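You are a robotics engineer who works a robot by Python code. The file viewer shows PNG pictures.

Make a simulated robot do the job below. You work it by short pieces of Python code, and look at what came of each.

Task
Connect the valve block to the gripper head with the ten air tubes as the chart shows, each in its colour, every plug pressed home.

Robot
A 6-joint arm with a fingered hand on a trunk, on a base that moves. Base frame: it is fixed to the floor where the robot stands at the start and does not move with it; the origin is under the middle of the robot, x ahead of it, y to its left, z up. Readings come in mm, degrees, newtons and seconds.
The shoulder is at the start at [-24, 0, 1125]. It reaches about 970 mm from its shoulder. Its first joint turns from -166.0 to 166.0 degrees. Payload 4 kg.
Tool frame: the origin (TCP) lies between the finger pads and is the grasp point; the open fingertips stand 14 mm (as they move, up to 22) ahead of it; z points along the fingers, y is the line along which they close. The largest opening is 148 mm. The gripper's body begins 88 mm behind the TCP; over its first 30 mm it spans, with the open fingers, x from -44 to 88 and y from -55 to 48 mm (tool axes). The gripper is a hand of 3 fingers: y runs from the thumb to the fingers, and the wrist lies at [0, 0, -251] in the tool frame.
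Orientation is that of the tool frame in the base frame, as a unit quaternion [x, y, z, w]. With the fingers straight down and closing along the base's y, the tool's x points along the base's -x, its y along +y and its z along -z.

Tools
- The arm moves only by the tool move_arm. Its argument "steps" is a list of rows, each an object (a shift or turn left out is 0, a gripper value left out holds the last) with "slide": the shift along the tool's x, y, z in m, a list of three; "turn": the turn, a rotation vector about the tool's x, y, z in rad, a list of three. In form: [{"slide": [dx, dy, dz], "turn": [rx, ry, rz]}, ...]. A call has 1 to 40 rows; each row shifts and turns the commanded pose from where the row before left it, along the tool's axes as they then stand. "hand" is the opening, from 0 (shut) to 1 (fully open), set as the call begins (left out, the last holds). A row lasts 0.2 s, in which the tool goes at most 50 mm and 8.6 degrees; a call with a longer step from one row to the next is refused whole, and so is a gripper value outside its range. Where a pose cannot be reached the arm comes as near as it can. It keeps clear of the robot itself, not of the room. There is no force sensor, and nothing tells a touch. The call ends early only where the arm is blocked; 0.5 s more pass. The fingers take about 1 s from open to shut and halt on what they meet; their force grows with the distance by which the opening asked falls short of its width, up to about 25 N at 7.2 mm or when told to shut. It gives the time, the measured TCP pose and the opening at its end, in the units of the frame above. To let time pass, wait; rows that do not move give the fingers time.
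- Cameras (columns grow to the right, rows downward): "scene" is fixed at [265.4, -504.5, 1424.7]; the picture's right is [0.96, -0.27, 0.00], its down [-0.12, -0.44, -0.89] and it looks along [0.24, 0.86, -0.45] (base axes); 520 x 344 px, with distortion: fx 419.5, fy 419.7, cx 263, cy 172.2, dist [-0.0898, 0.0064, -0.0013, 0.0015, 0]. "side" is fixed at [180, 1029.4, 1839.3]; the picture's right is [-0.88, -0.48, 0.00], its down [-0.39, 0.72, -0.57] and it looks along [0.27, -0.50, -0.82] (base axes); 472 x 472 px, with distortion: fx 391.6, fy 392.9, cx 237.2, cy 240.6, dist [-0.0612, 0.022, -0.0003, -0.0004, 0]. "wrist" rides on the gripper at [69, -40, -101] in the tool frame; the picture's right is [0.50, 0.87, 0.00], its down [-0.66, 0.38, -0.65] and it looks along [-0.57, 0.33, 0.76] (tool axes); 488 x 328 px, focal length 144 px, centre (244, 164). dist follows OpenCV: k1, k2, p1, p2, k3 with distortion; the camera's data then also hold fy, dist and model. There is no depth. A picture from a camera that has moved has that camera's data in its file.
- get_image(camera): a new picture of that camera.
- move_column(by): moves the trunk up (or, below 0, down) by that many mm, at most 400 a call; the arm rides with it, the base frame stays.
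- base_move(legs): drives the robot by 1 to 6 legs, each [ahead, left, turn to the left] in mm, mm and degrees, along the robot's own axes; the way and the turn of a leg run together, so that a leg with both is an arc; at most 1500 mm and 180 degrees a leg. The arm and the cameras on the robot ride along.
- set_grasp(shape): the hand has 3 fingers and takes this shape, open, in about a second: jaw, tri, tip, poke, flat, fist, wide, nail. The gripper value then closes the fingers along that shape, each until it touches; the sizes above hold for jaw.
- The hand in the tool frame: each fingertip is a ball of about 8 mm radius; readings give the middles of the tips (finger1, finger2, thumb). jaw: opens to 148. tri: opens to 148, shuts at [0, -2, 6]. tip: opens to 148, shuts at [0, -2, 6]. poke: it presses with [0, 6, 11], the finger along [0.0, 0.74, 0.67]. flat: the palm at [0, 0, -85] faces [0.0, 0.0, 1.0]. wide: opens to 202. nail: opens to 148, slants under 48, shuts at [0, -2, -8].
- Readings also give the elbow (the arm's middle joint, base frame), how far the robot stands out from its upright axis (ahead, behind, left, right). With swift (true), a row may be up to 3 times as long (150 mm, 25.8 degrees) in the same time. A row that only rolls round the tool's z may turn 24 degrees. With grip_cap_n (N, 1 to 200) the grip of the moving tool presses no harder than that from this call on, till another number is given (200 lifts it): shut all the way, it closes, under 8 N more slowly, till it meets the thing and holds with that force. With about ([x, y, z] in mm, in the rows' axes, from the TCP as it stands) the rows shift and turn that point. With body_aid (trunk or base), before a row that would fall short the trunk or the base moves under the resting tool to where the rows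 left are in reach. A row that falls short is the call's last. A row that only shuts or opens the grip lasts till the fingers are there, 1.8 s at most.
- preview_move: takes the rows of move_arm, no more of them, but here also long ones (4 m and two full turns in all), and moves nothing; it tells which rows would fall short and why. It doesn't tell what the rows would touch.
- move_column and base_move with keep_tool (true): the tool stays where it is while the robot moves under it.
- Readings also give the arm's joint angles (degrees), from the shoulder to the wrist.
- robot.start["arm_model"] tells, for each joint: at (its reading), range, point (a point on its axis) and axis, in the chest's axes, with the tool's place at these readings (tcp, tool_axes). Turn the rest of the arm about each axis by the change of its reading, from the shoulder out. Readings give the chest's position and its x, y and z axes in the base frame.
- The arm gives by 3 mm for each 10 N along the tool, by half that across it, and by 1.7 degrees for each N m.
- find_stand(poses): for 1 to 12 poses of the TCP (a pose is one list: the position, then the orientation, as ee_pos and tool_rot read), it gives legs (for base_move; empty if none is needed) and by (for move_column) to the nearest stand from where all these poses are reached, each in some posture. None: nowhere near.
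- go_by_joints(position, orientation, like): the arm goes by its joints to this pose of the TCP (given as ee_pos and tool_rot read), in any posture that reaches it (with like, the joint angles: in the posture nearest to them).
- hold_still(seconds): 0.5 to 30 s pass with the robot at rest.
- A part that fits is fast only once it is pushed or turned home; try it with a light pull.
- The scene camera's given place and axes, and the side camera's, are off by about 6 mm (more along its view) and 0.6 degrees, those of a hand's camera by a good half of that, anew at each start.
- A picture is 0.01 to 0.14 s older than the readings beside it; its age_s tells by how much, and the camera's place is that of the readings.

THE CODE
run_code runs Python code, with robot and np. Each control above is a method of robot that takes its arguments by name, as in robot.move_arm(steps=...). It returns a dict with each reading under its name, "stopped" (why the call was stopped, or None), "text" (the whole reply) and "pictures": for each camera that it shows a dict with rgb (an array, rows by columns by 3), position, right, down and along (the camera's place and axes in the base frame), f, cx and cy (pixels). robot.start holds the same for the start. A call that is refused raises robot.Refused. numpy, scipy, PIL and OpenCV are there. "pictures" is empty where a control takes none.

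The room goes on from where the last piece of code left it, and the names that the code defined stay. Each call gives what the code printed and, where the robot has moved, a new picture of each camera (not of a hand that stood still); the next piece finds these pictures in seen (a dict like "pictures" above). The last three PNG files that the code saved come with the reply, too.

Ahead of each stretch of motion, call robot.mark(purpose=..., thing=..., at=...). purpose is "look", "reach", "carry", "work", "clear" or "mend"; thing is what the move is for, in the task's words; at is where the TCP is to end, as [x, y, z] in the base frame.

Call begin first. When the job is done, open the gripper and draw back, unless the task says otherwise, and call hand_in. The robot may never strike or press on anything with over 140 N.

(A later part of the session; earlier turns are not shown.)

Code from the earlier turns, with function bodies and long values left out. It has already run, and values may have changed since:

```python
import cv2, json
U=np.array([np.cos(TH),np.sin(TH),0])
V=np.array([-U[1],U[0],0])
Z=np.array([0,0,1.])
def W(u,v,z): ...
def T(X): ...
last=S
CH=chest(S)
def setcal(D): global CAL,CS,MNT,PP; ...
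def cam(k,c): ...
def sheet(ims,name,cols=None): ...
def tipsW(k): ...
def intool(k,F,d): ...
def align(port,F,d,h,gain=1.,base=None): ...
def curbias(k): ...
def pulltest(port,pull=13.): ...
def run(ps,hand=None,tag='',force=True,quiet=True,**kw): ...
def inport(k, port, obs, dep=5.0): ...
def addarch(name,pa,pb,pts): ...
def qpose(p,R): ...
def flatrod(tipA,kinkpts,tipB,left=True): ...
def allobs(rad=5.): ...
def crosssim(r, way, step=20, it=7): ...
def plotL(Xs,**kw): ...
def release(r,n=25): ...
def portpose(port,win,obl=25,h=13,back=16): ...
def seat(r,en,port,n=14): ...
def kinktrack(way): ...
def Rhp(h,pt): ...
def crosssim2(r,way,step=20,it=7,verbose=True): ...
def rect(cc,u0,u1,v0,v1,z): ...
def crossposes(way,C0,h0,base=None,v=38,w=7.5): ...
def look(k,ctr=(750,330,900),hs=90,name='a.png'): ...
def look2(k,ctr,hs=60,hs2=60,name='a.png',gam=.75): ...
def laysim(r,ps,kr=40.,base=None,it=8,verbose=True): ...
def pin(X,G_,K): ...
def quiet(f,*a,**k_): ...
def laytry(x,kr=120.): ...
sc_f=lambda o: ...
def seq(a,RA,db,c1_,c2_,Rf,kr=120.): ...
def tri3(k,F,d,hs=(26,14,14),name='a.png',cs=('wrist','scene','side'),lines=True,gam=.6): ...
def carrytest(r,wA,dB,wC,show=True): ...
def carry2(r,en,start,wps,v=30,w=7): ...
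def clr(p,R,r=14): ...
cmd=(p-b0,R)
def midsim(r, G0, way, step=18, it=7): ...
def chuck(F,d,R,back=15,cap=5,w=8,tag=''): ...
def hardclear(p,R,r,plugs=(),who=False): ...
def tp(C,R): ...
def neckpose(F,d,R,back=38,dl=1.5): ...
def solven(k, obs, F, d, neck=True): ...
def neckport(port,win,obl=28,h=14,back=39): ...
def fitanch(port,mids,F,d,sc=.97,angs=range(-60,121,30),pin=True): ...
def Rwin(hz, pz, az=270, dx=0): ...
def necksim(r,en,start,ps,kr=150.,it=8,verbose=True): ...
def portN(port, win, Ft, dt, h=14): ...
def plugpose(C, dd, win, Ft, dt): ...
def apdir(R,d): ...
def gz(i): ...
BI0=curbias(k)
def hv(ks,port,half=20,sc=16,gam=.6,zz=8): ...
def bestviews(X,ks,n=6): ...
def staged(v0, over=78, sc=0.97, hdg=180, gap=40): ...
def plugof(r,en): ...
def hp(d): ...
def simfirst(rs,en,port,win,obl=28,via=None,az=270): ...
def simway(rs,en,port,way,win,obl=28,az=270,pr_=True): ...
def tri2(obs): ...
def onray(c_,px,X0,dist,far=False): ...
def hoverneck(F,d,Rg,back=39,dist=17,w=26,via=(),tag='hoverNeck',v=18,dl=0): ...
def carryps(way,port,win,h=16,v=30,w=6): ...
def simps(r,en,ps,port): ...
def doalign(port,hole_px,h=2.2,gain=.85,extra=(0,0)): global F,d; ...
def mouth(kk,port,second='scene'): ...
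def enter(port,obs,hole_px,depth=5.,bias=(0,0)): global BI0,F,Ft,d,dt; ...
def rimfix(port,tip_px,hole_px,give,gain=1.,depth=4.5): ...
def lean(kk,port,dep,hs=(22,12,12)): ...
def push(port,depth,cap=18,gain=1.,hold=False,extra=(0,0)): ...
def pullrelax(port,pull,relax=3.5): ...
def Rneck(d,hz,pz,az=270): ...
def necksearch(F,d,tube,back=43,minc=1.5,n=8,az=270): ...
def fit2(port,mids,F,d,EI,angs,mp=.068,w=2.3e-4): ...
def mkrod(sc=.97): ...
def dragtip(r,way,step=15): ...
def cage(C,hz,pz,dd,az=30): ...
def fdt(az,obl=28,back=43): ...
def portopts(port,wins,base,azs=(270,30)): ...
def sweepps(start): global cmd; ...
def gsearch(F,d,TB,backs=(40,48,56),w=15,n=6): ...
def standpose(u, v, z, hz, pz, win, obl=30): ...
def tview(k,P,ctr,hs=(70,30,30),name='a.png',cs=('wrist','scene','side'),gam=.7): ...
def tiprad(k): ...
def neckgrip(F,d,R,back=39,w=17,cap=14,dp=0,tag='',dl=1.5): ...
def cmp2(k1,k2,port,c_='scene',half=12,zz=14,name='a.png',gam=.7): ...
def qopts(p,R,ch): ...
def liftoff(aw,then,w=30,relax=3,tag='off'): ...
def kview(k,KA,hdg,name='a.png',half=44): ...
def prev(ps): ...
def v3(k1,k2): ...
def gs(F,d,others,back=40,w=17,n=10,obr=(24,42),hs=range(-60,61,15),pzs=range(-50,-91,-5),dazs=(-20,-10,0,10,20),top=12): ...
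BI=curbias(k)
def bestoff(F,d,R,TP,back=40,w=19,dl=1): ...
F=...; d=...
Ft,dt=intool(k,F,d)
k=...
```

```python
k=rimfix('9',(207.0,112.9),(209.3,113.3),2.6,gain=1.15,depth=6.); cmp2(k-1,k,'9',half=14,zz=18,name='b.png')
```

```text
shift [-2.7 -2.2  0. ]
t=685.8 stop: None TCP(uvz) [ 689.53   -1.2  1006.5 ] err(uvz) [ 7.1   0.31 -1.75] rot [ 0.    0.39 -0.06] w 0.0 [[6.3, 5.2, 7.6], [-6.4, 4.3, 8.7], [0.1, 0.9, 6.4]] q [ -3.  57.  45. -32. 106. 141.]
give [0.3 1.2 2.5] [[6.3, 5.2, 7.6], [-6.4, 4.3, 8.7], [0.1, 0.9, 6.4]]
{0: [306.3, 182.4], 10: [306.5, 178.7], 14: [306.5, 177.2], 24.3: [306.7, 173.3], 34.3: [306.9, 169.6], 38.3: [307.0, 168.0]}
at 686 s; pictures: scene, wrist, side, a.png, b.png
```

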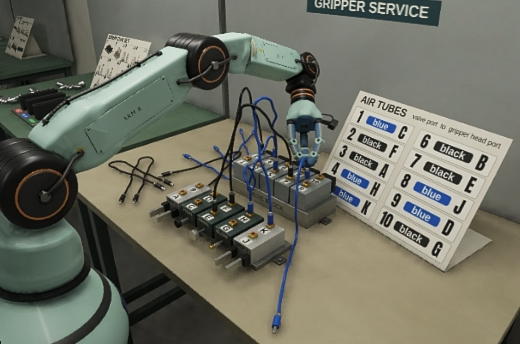

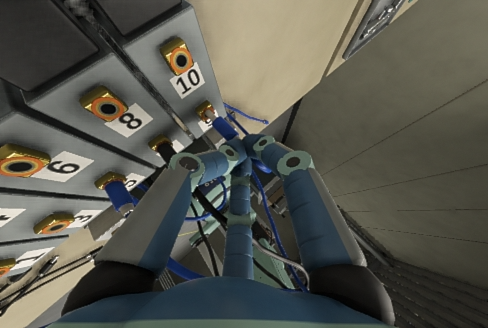

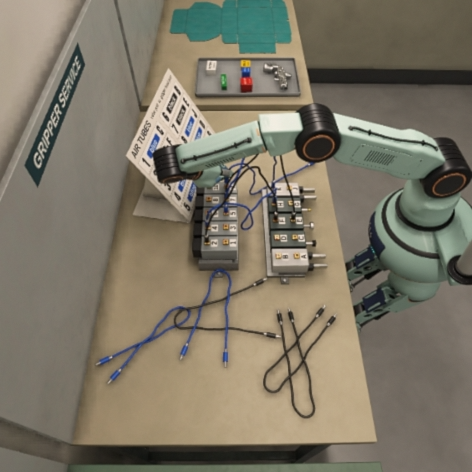

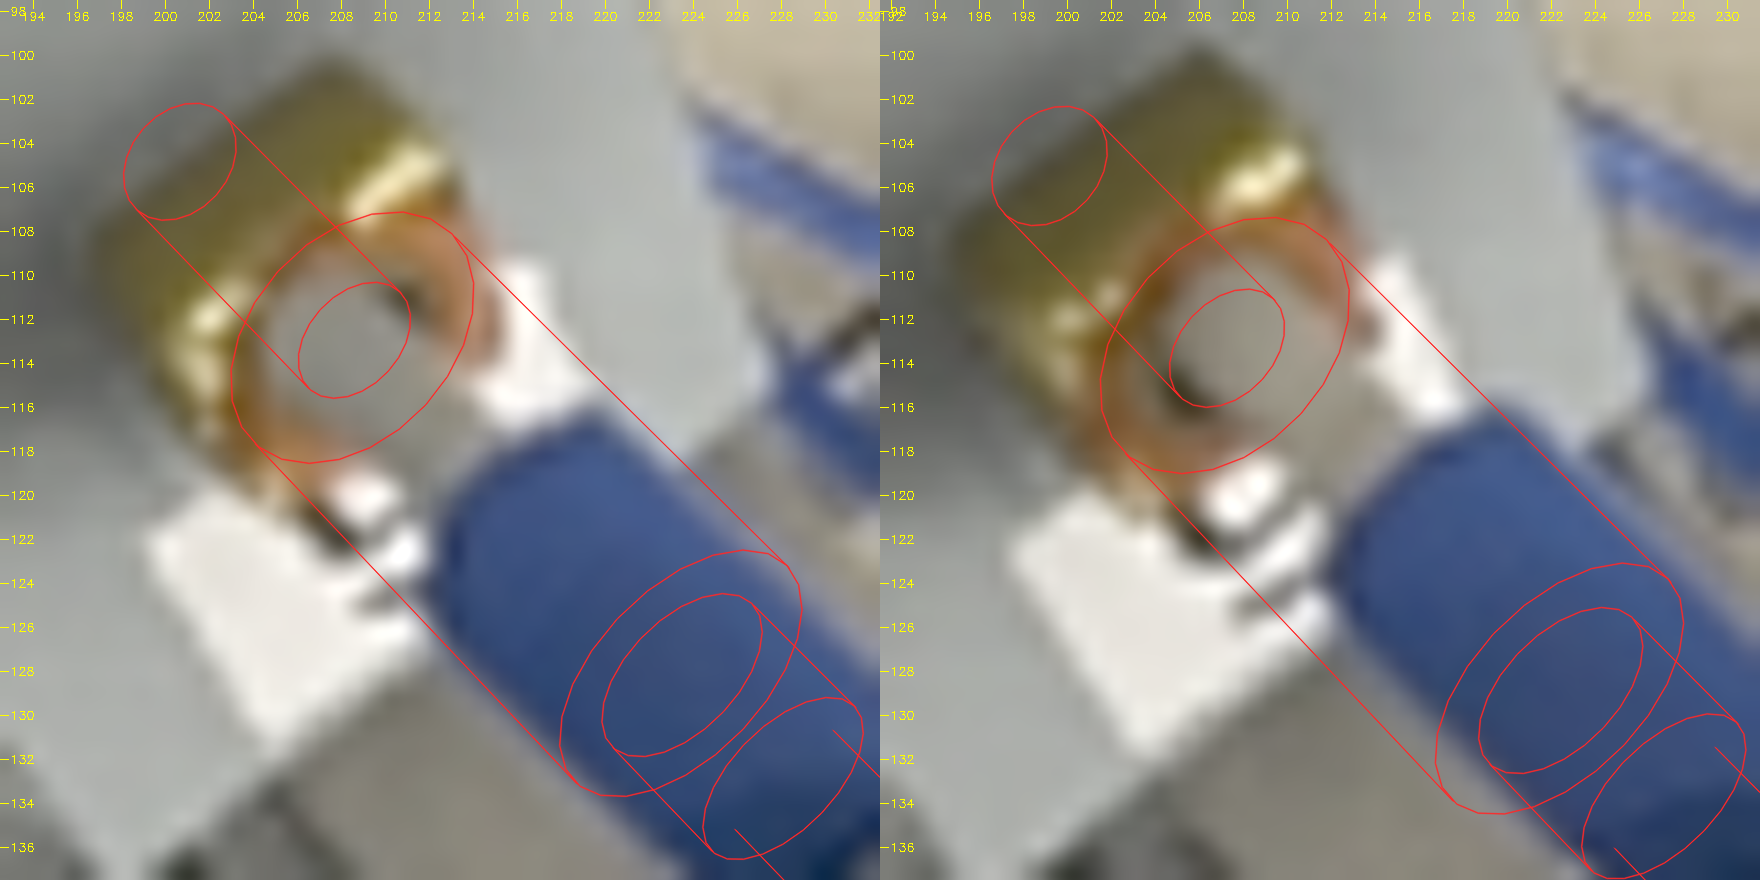

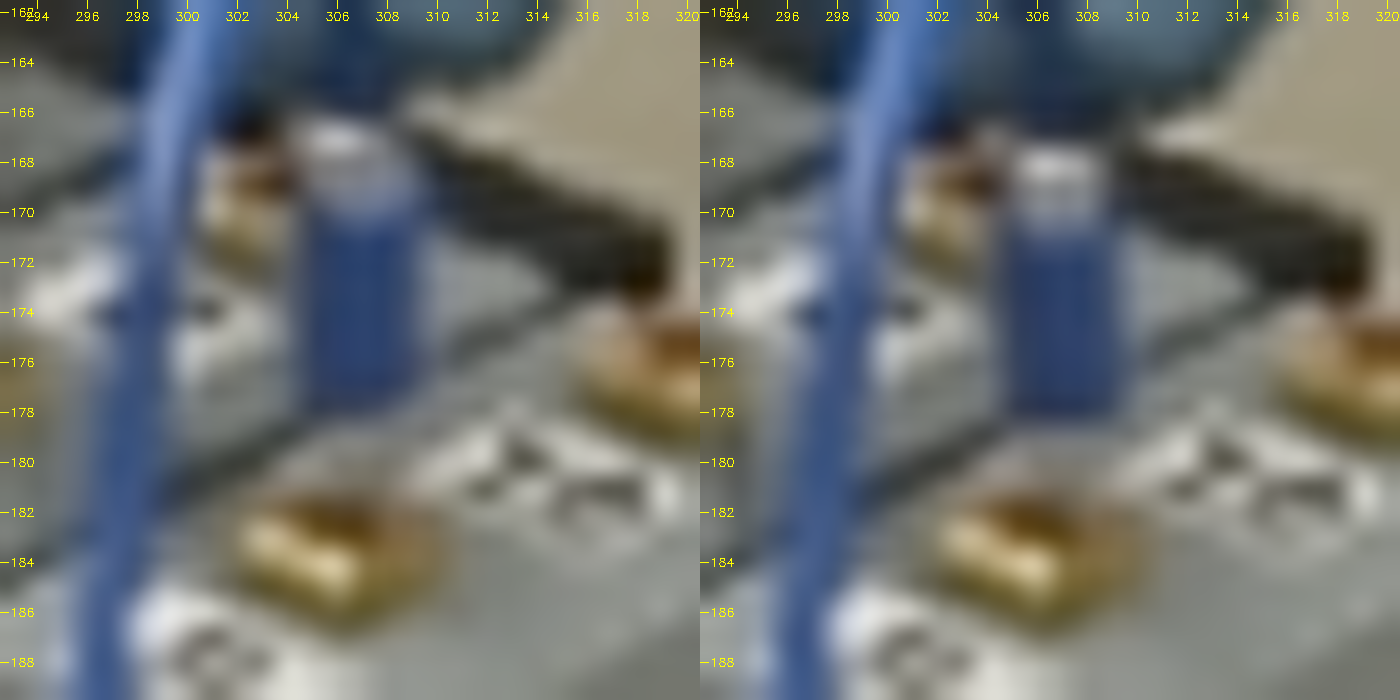

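```python
def reg(k0,k1,port,half=11):
    # rectified top views of the collar in two wrist pictures, aligned on the collar's outer features
    P=[]
    for kk in (k0,k1):
        cc=cam(kk,'wrist'); g=np.arange(-half,half+.01,.1); vv,uu=np.meshgrid(-g,-g); X=PP[port]+uu[...,None]*U+vv[...,None]*V; px=cc.proj(X).astype(np.float32)
        P.append(cv2.remap(np.ascontiguousarray(cc.rgb),px[...,0],px[...,1],cv2.INTER_CUBIC))
    return P
ims=[]
for kk in (k-3,k-2,k-1,k):
    im=reg(kk,kk,'9')[0]; im=cv2.resize(im,None,fx=2.1,fy=2.1,interpolation=cv2.INTER_CUBIC); im=(255*(im/255.)**.9).astype(np.uint8)
    for t in range(-10,11,2):
        x=int((11-t)*21); cv2.line(im,(x,0),(x,8),(255,255,0),1); cv2.putText(im,str(t),(x-8,20),0,.4,(255,255,0),1); cv2.line(im,(0,x),(8,x),(255,255,0),1); cv2.putText(im,str(t),(10,x+4),0,.4,(255,255,0),1)
    cv2.drawMarker(im,(231,231),(255,0,0),cv2.MARKER_CROSS,10,1); ims.append(im)
sheet(ims,'a.png',4)
```

```text
at 686 s; pictures: a.png
```

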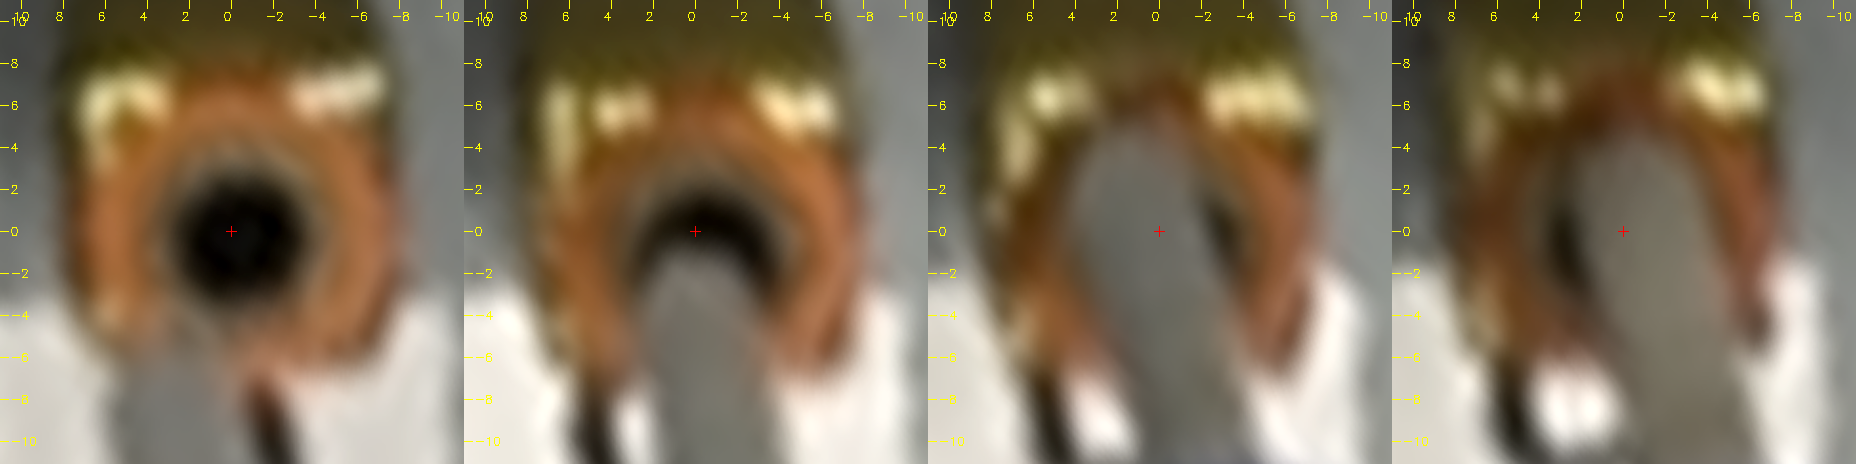

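```python
def rview(ks,port,name='a.png',half=11):
    ims=[]
    for kk in ks:
        im=reg(kk,kk,port,half)[0]; im=cv2.resize(im,None,fx=2.1,fy=2.1,interpolation=cv2.INTER_CUBIC); im=(255*(im/255.)**.85).astype(np.uint8)
        for t in range(-10,11,2):
            x=int((half-t)*21); cv2.line(im,(x,0),(x,8),(255,255,0),1); cv2.putText(im,str(t),(x-8,20),0,.4,(255,255,0),1); cv2.line(im,(0,x),(8,x),(255,255,0),1); cv2.putText(im,str(t),(10,x+4),0,.4,(255,255,0),1)
        cv2.drawMarker(im,(half*21,half*21),(255,0,0),cv2.MARKER_CROSS,10,1); ims.append(im)
    sheet(ims,name,len(ims)); c_=T(cam(ks[-1],'wrist').p)-T(PP[port]); print('parallax per mm of height (u,v)',(-c_[:2]/c_[2]).round(2))
p,R=cmd; off=W(-2.0,1.0,0)
k=run([(p+Z*6,R),(p+Z*7.5+off,R)],tag='rim9b'); print('give',T(curbias(k)-BI0).round(1),last['fingertips']); rview([k-1,k],'9'); cmp2(k-1,k,'9',half=14,zz=18,name='b.png')
```

```text
t=686.6 stop: None TCP(uvz) [ 688.23   -0.24 1011.1 ] err(uvz) [ 7.8   0.27 -4.65] rot [ 0.12  0.3  -0.05] w 0.0 [[6.3, 5.2, 7.6], [-7.0, 4.1, 9.3], [-0.1, -1.6, 6.4]] q [ -3.  56.  46. -32. 106. 141.]
give [ 0.5  0.5 -0.2] [[6.3, 5.2, 7.6], [-7.0, 4.1, 9.3], [-0.1, -1.6, 6.4]]
parallax per mm of height (u,v) [-1.09 -0.25]
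{0: [306.3, 182.4], 10: [306.5, 178.7], 14: [306.5, 177.2], 24.3: [306.7, 173.3], 34.3: [306.9, 169.6], 38.3: [307.0, 168.0]}
at 687 s; pictures: scene, wrist, side, a.png, b.png
```

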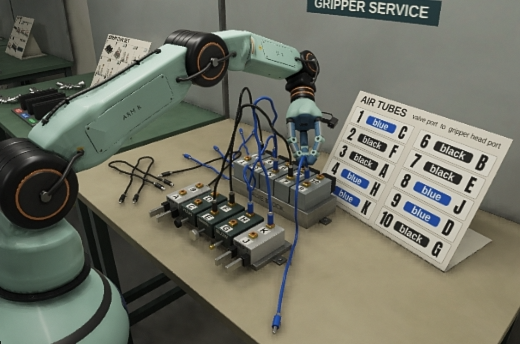

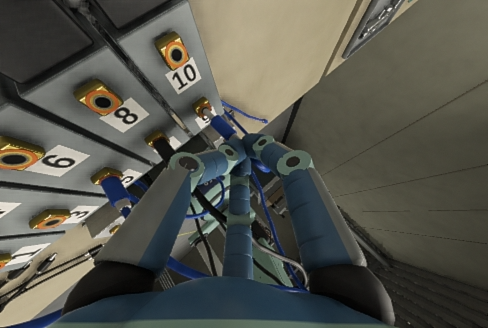

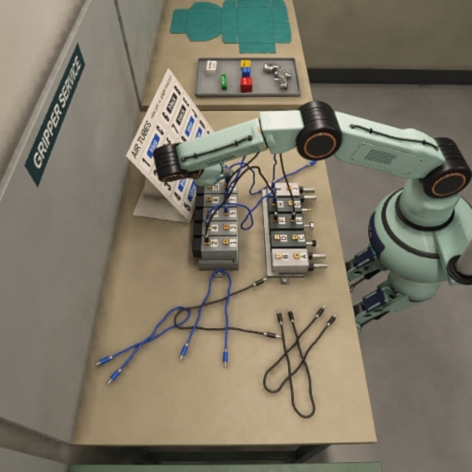

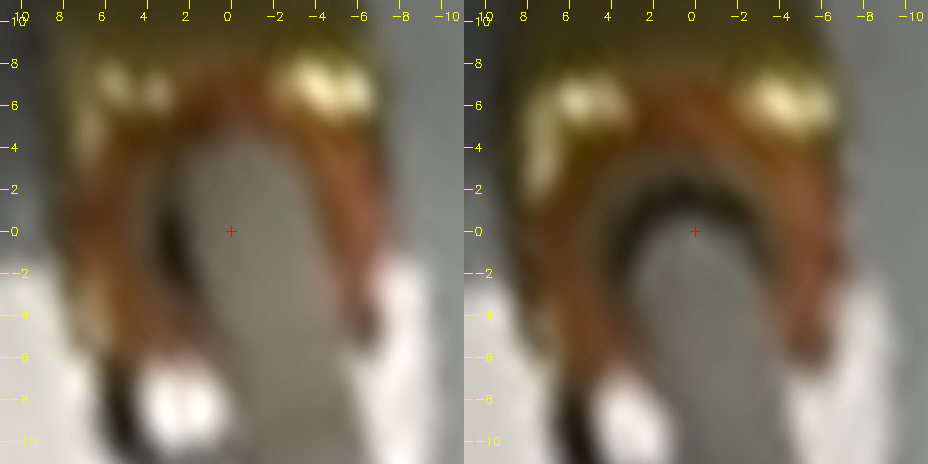

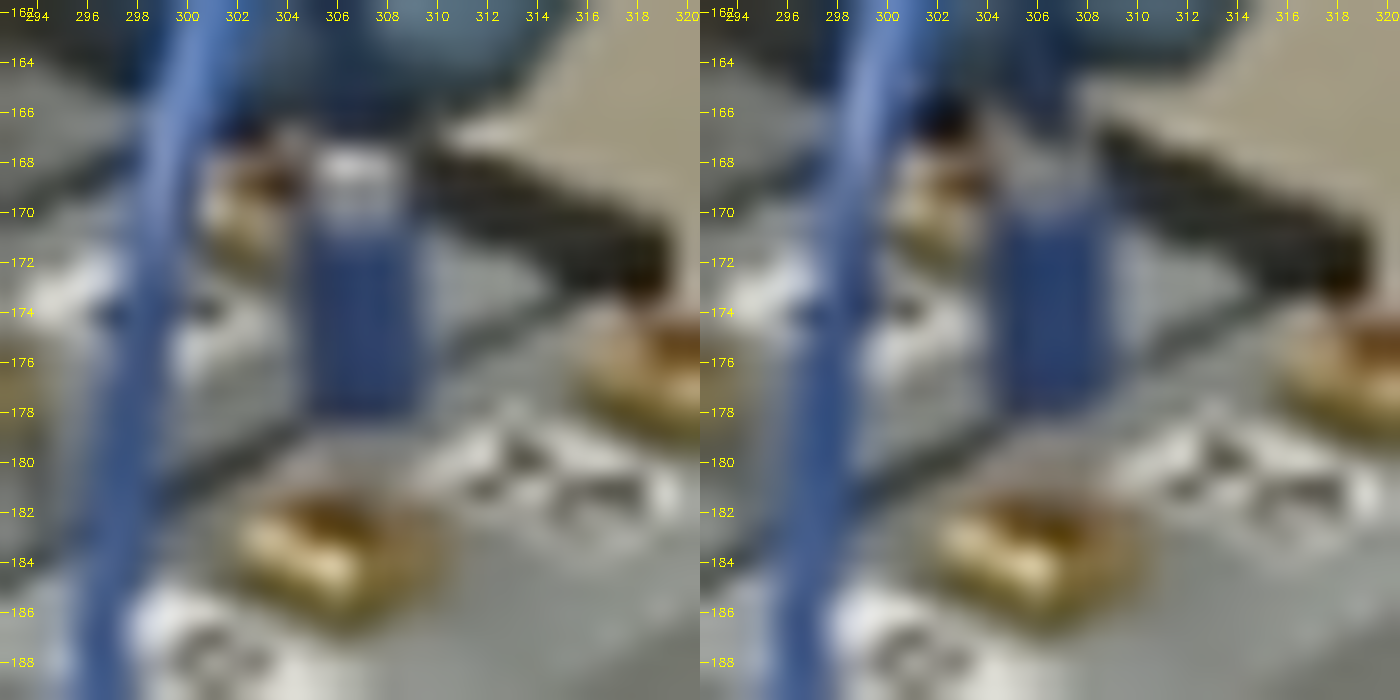

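```python
p,R=cmd
k=run([(p-Z*t,R) for t in (2.5,5,7.5,9)],tag='in9b'); print('give',T(curbias(k)-BI0).round(1),last['fingertips'],(T(tipsW(k))-T(PP['9'])).round(1)); rview([k-1,k],'9'); cmp2(k-1,k,'9',half=14,zz=18,name='b.png')
```

```text
t=687.6 stop: None TCP(uvz) [ 687.33   -0.42 1004.3 ] err(uvz) [ 6.9   0.09 -2.45] rot [-0.12  0.23 -0.23] w 0.0 [[6.3, 5.2, 7.6], [-7.0, 4.1, 9.3], [-0.1, -1.6, 6.4]] q [ -3.  56.  46. -32. 106. 141.]
give [ 0.4 -0.   1.7] [[6.3, 5.2, 7.6], [-7.0, 4.1, 9.3], [-0.1, -1.6, 6.4]] [[ -1.7  -4.8  53.4]
 [-11.3   4.3  50.9]
 [ -2.1   3.5  48.9]]
parallax per mm of height (u,v) [-1.17 -0.26]
{0: [306.3, 182.4], 10: [306.5, 178.7], 14: [306.5, 177.2], 24.3: [306.7, 173.3], 34.3: [306.9, 169.6], 38.3: [307.0, 168.0]}
at 688 s; pictures: scene, wrist, side, a.png, b.png
```

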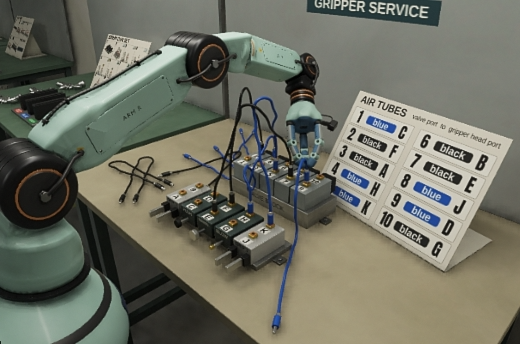

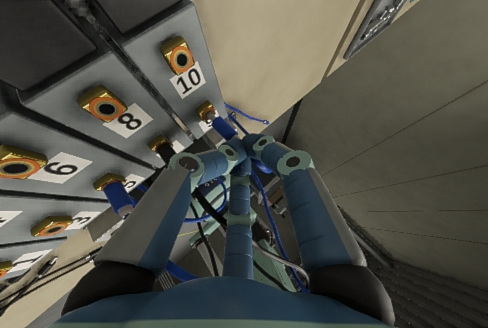

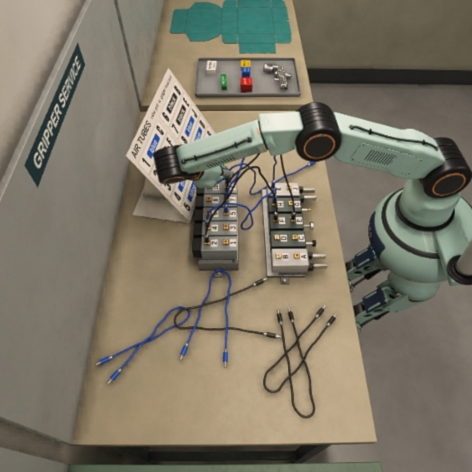

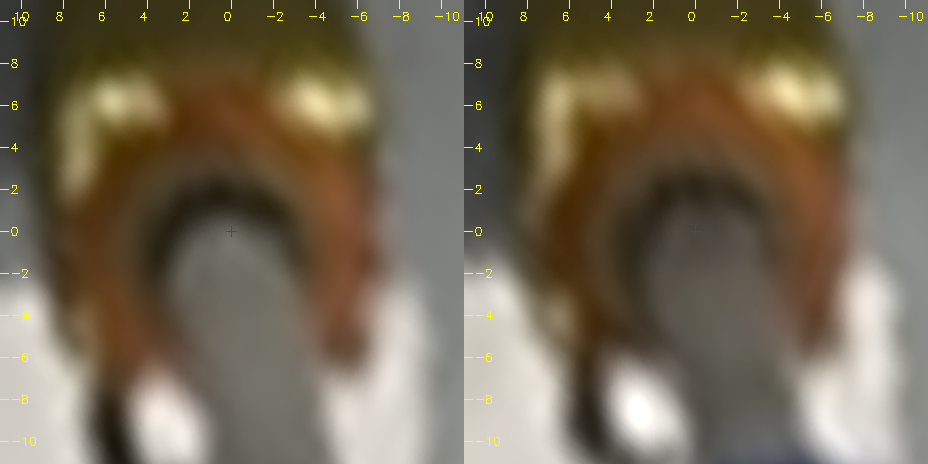

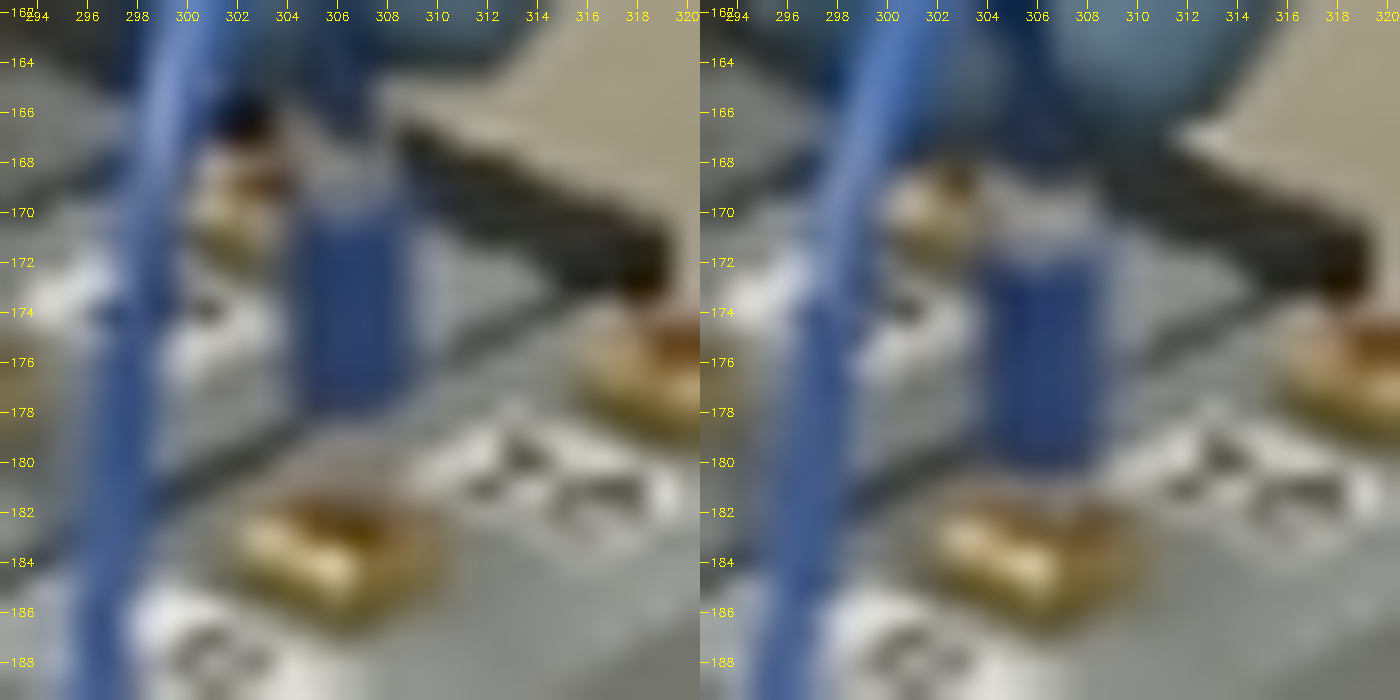

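```python
p,R=cmd; off=W(6.3,1.2,0)
robot.mark(purpose='work',thing='press the plug into port 9',at=list(map(float,p+BI-Z*14)))
k=run([(p+off*.6-Z*1,R),(p+off-Z*3,R),(p+off-Z*5.5,R),(p+off-Z*8,R)],tag='push9',grip_cap_n=10); print('give',T(curbias(k)-BI0).round(1),last['fingertips'],(T(tipsW(k))-T(PP['9'])).round(1)); hv([k-1,k],'9',sc=22); cmp2(k-1,k,'9',half=14,zz=22,name='b.png')
```

```text
t=688.8 stop: None TCP(uvz) [693.37  -0.48 999.  ] err(uvz) [ 6.64 -1.18  0.25] rot [-0.27  0.46 -0.03] w 0.0 [[6.3, 5.2, 7.6], [-7.1, 4.9, 7.9], [0.3, -0.1, 5.4]] q [ -3.  59.  43. -32. 107. 141.]
give [0.2 0.2 4. ] [[6.3, 5.2, 7.6], [-7.1, 4.9, 7.9], [0.3, -0.1, 5.4]] [[ 4.4 -3.4 47.6]
 [-4.9  6.1 46.7]
 [ 4.   4.4 45. ]]
{0: [306.3, 182.4], 10: [306.5, 178.7], 14: [306.5, 177.2], 24.3: [306.7, 173.3], 34.3: [306.9, 169.6], 38.3: [307.0, 168.0]}
at 689 s; pictures: scene, wrist, side, a.png, b.png
```

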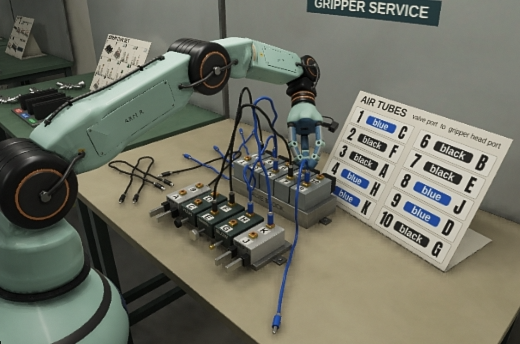

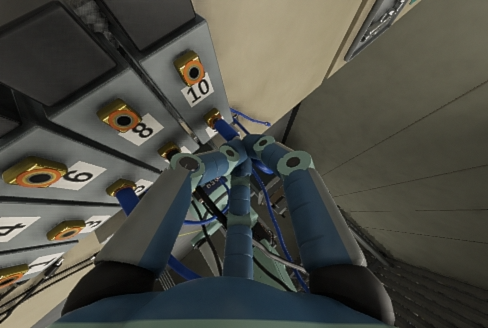

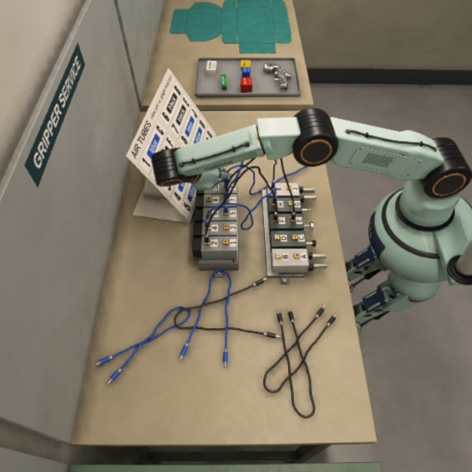

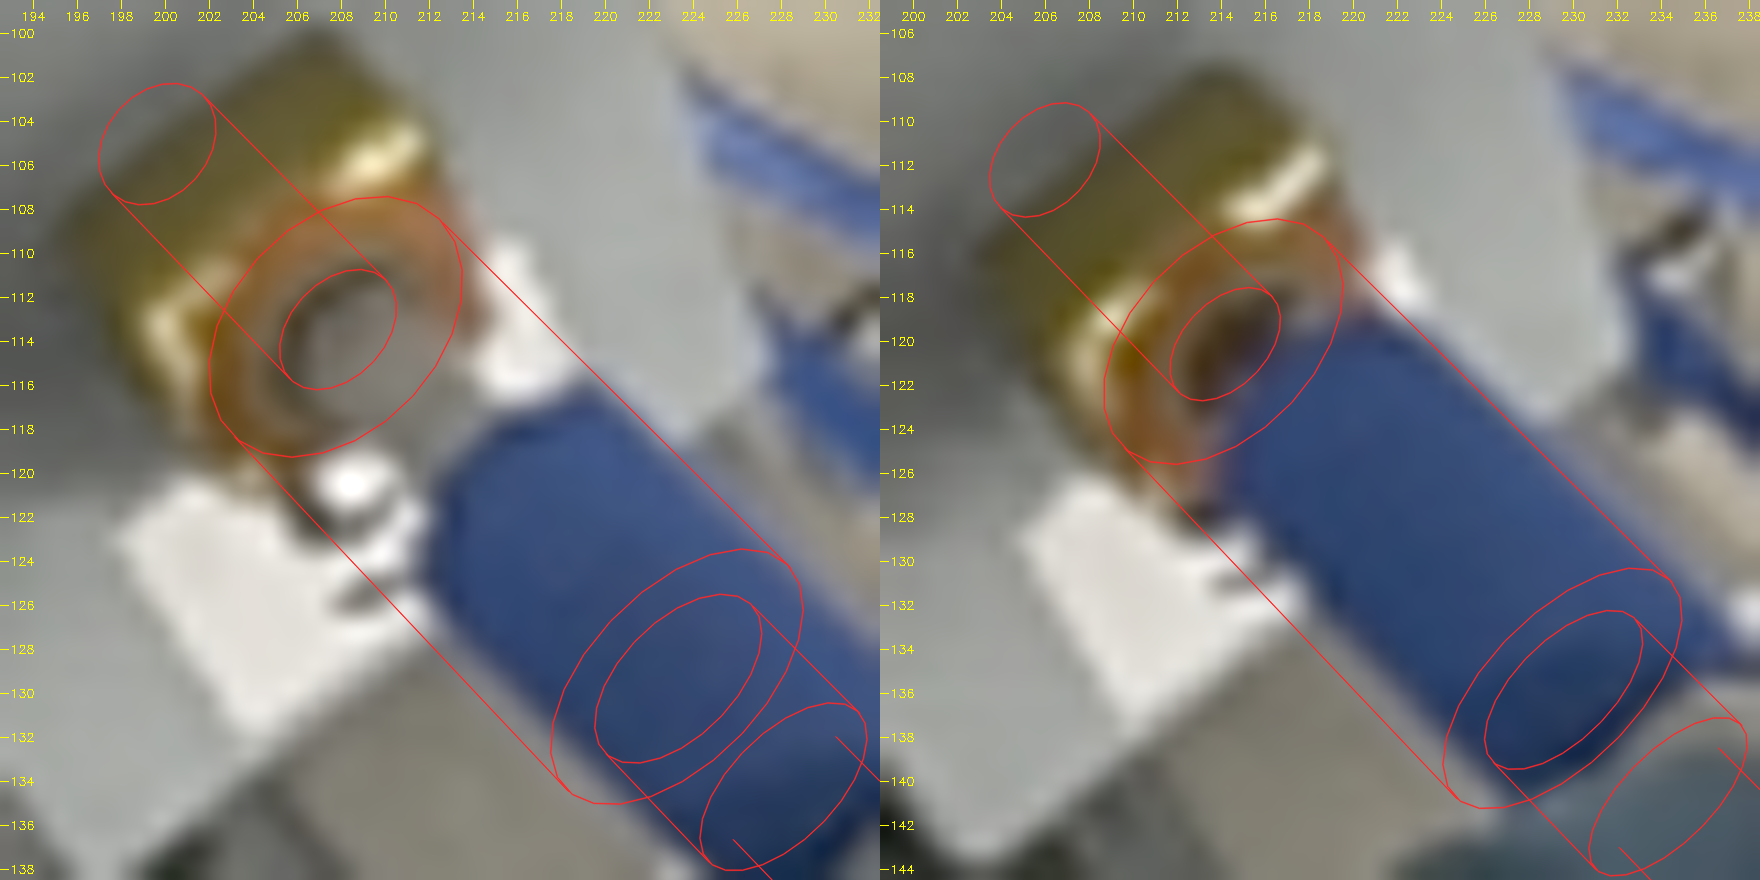

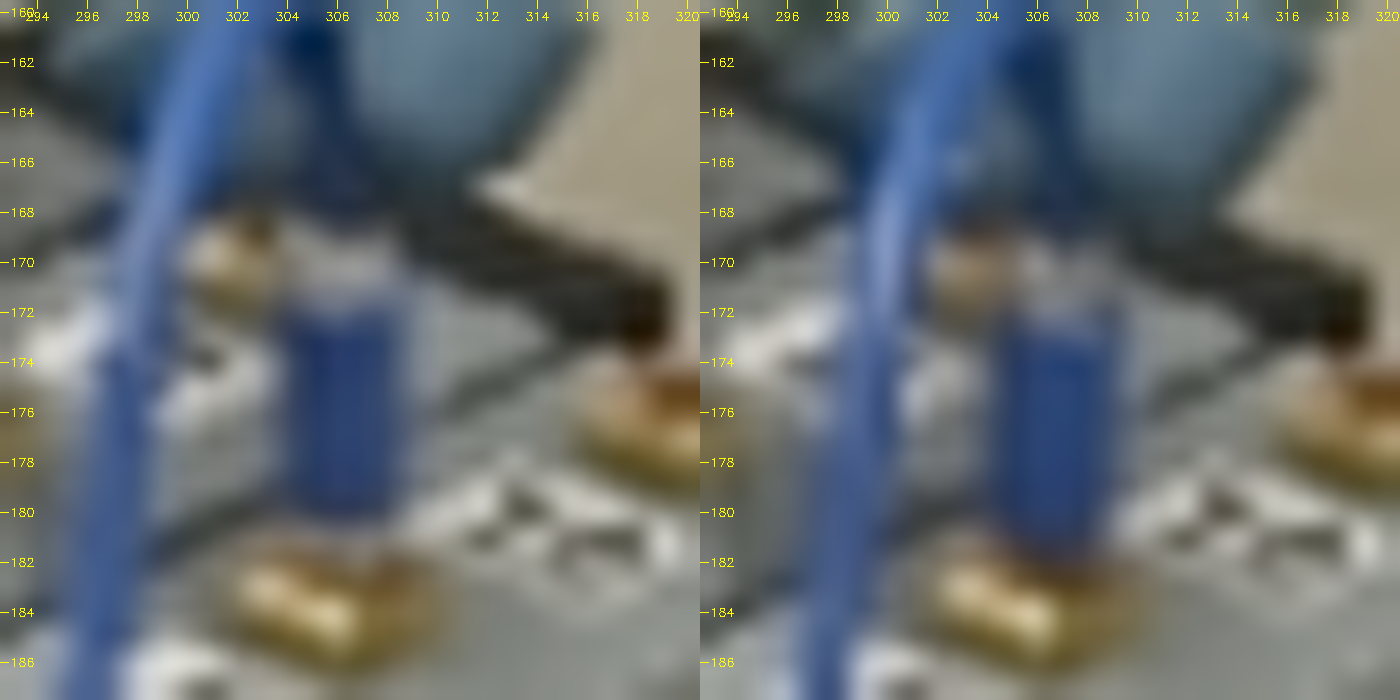

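```python
p,R=cmd; off=W(0,-.6,0)
k=run([(p+off-Z*t,R) for t in (2.7,5.4,8,10.5,10.5)],tag='push9b',grip_cap_n=12); print('give',T(curbias(k)-BI0).round(1),last['fingertips'],(T(tipsW(k))-T(PP['9'])).round(1)); hv([k-1,k],'9',sc=22); cmp2(k-1,k,'9',half=14,zz=22,name='b.png')
```

```text
t=690.3 stop: None TCP(uvz) [693.4   -0.62 990.1 ] err(uvz) [ 6.68 -0.71  1.85] rot [-0.25  0.06 -0.13] w 0.0 [[6.9, 6.8, 7.9], [-6.6, 5.4, 8.9], [0.0, 1.4, 3.9]] q [ -3.  59.  43. -32. 106. 141.]
give [0.2 1.5 6.4] [[6.9, 6.8, 7.9], [-6.6, 5.4, 8.9], [0.0, 1.4, 3.9]] [[ 3.9 -3.9 40.6]
 [-5.3  5.8 38.2]
 [ 3.9  5.6 39. ]]
{0: [306.3, 182.4], 10: [306.5, 178.7], 14: [306.5, 177.2], 24.3: [306.7, 173.3], 34.3: [306.9, 169.6], 38.3: [307.0, 168.0]}
at 690 s; pictures: scene, wrist, side, a.png, b.png
```

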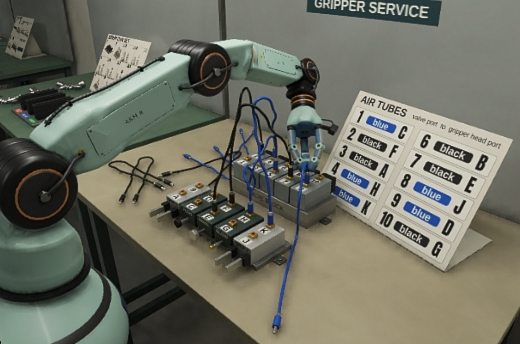

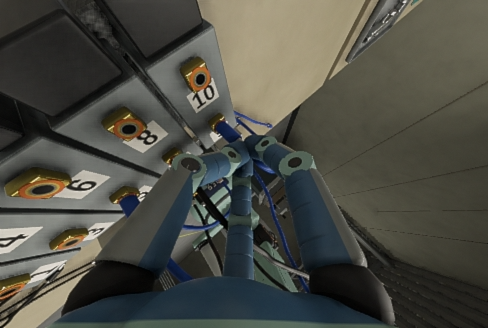

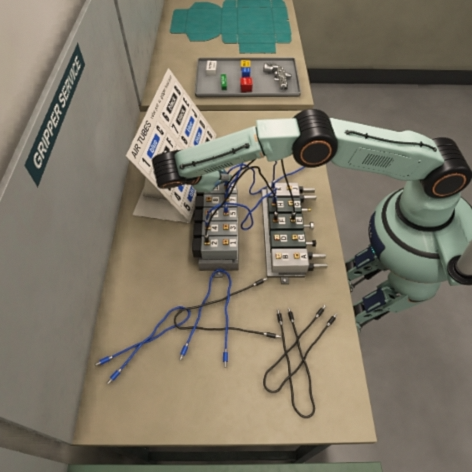

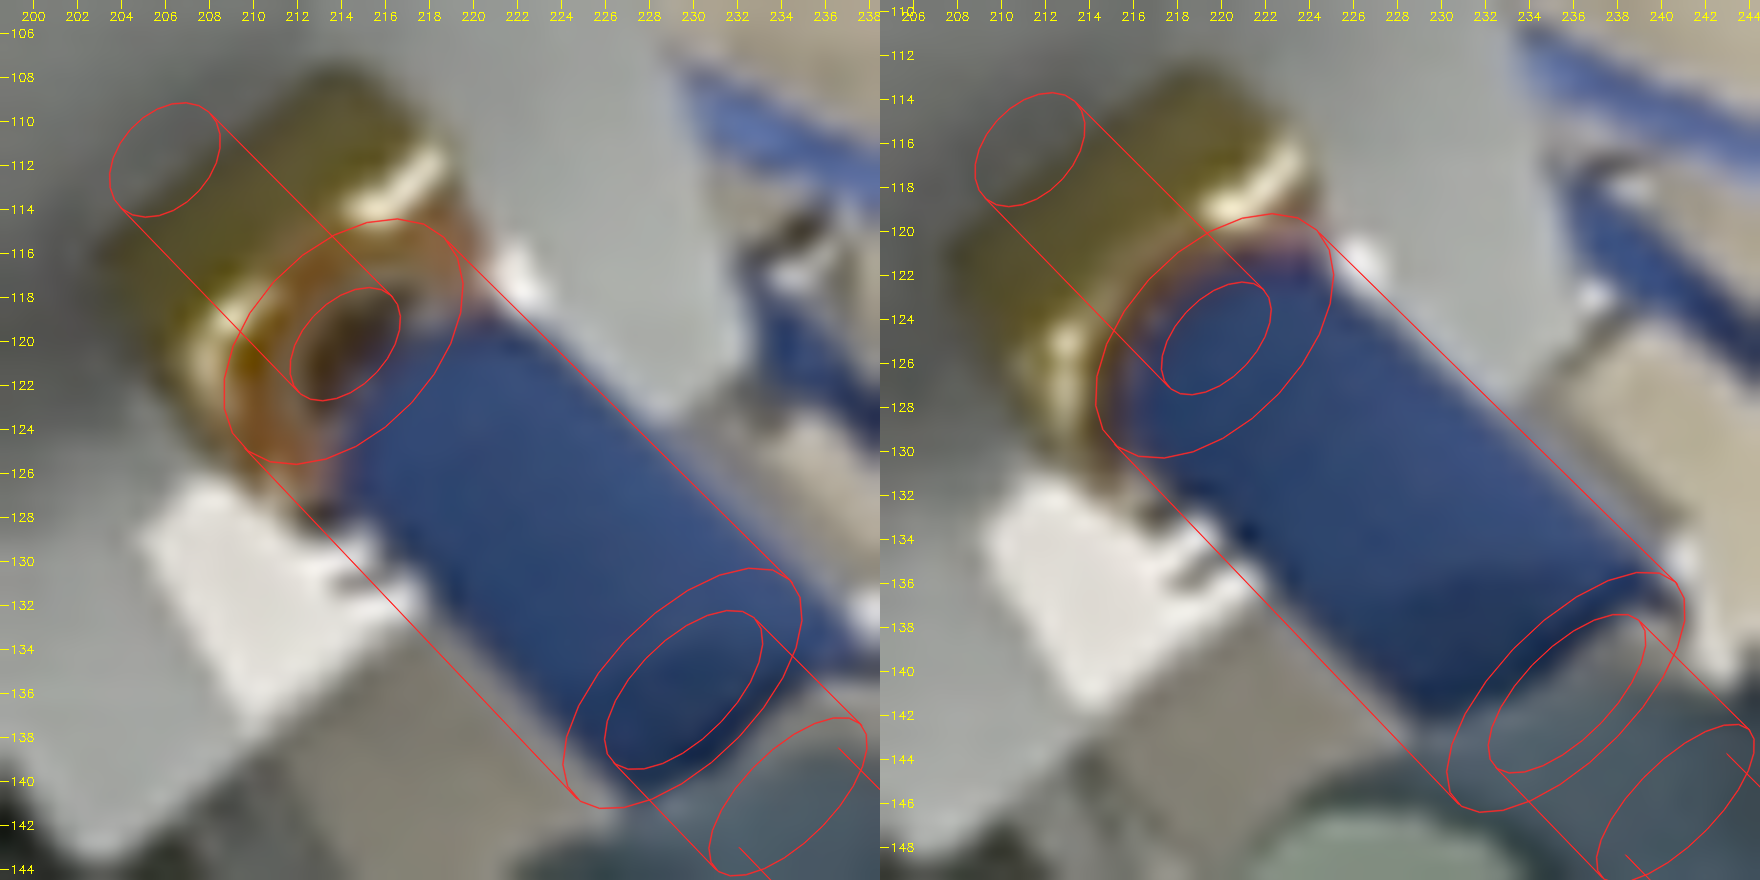

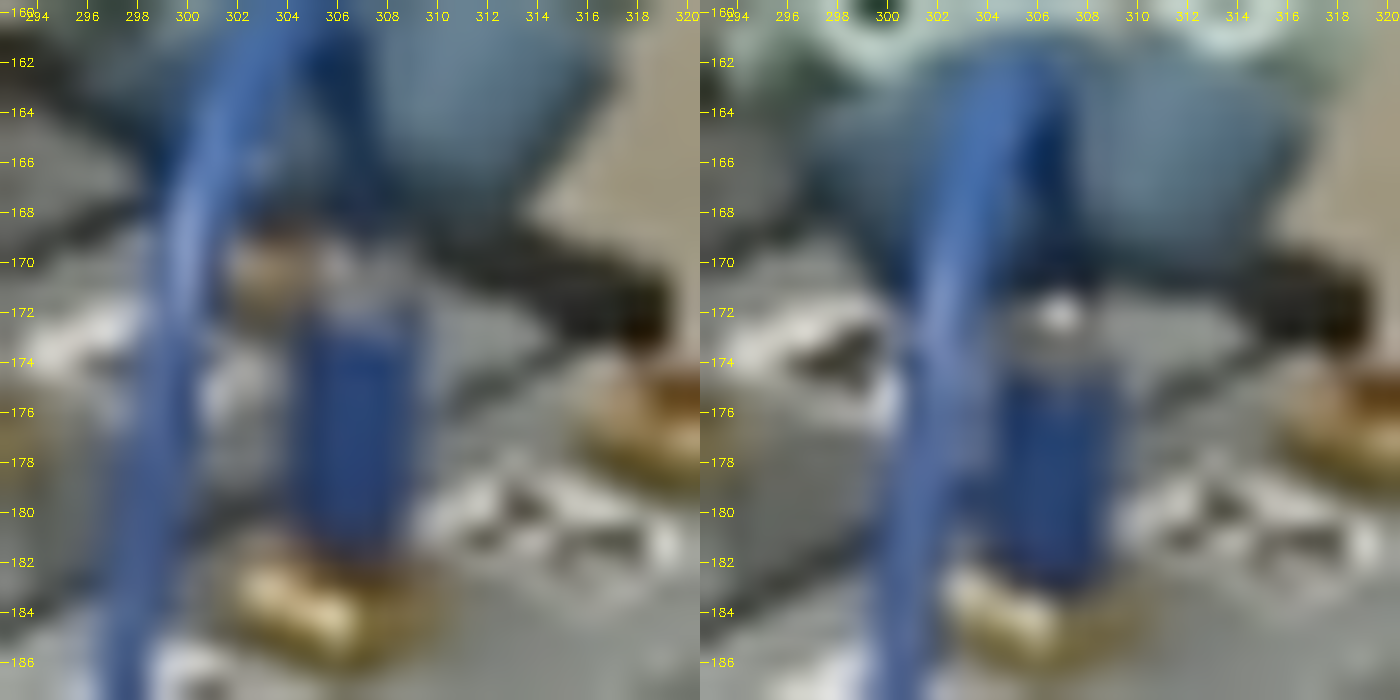

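```python
p,R=cmd
k=run([(p-Z*t,R) for t in (2,4,4)],tag='push9c'); print('give',T(curbias(k)-BI0).round(1),last['fingertips'],(T(tipsW(k))-T(PP['9'])).round(1)); hv([k-1,k],'9',sc=22)
```

```text
t=691.2 stop: None TCP(uvz) [693.1   1.5 989.4] err(uvz) [6.37 1.41 5.15] rot [-0.51  0.13 -0.1 ] w 0.0 [[6.8, 8.3, 7.6], [-6.9, 6.9, 8.5], [0.1, 3.5, 4.7]] q [ -3.  59.  43. -32. 106. 141.]
give [0.3 2.2 9. ] [[6.8, 8.3, 7.6], [-6.9, 6.9, 8.5], [0.1, 3.5, 4.7]] [[ 3.3 -3.7 40.5]
 [-6.   6.3 38.2]
 [ 2.5  4.8 38.6]]
at 691 s; pictures: scene, wrist, side, a.png
```

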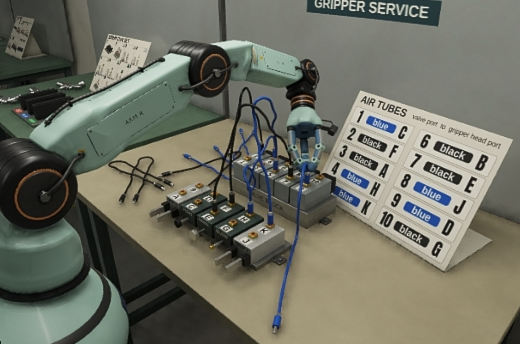

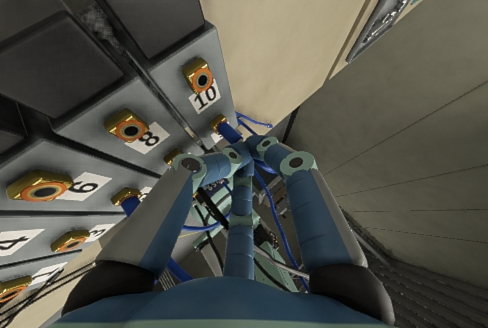

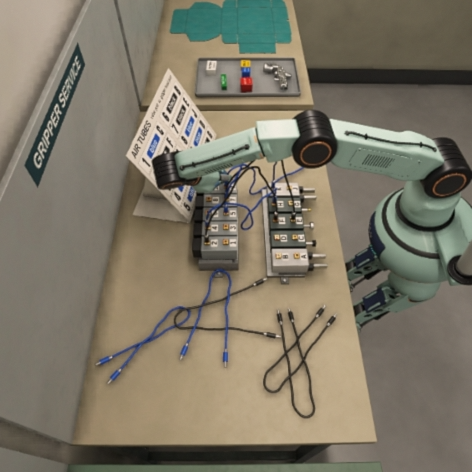

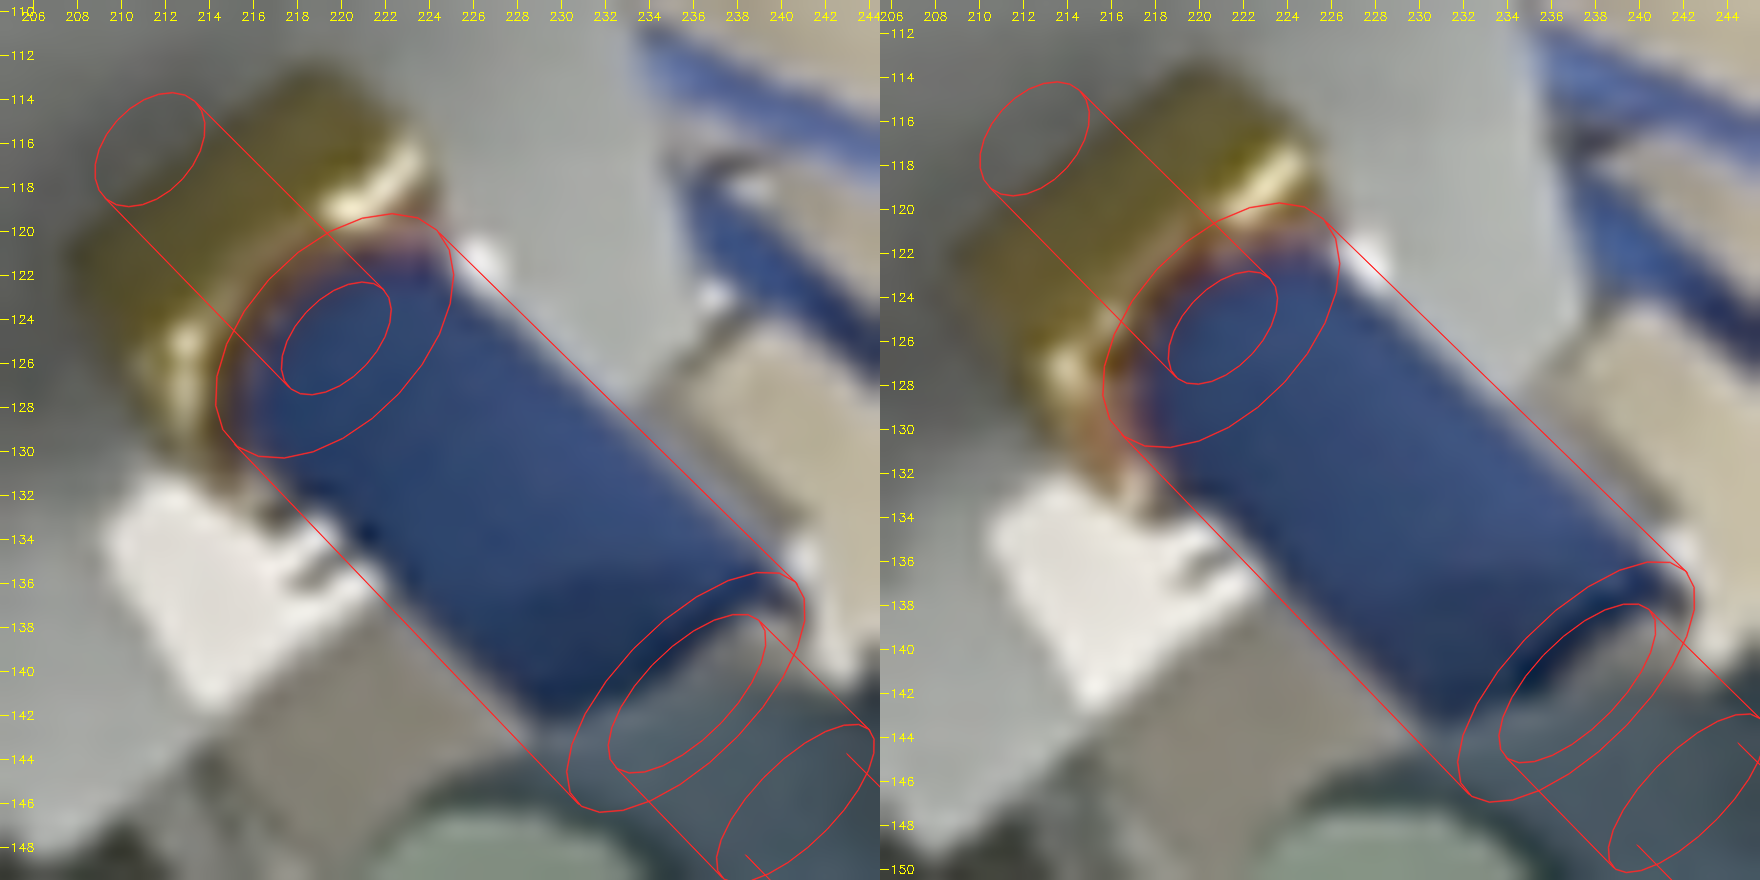

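```python
k1=k; k=pulltest('9',18); print(last['fingertips'],(T(tipsW(k))-T(PP['9'])).round(1)); hv([k1,k],'9',sc=22)
```

```text
t=692.6 stop: None TCP(uvz) [694.12   0.24 996.1 ] err(uvz) [ 7.39  0.15 -6.15] rot [ 0.13 -0.04 -0.07] w 0.0 [[6.6, 4.0, 8.0], [-6.8, 3.2, 7.3], [-0.4, 0.8, 4.9]] q [ -3.  58.  43. -32. 106. 141.]
pull give [ 1.5  1.  -0.7]
[[6.6, 4.0, 8.0], [-6.8, 3.2, 7.3], [-0.4, 0.8, 4.9]] [[ 6.3 -3.  45.3]
 [-2.3  7.3 44.6]
 [ 4.6  5.1 44.8]]
at 693 s; pictures: scene, wrist, side, a.png
```

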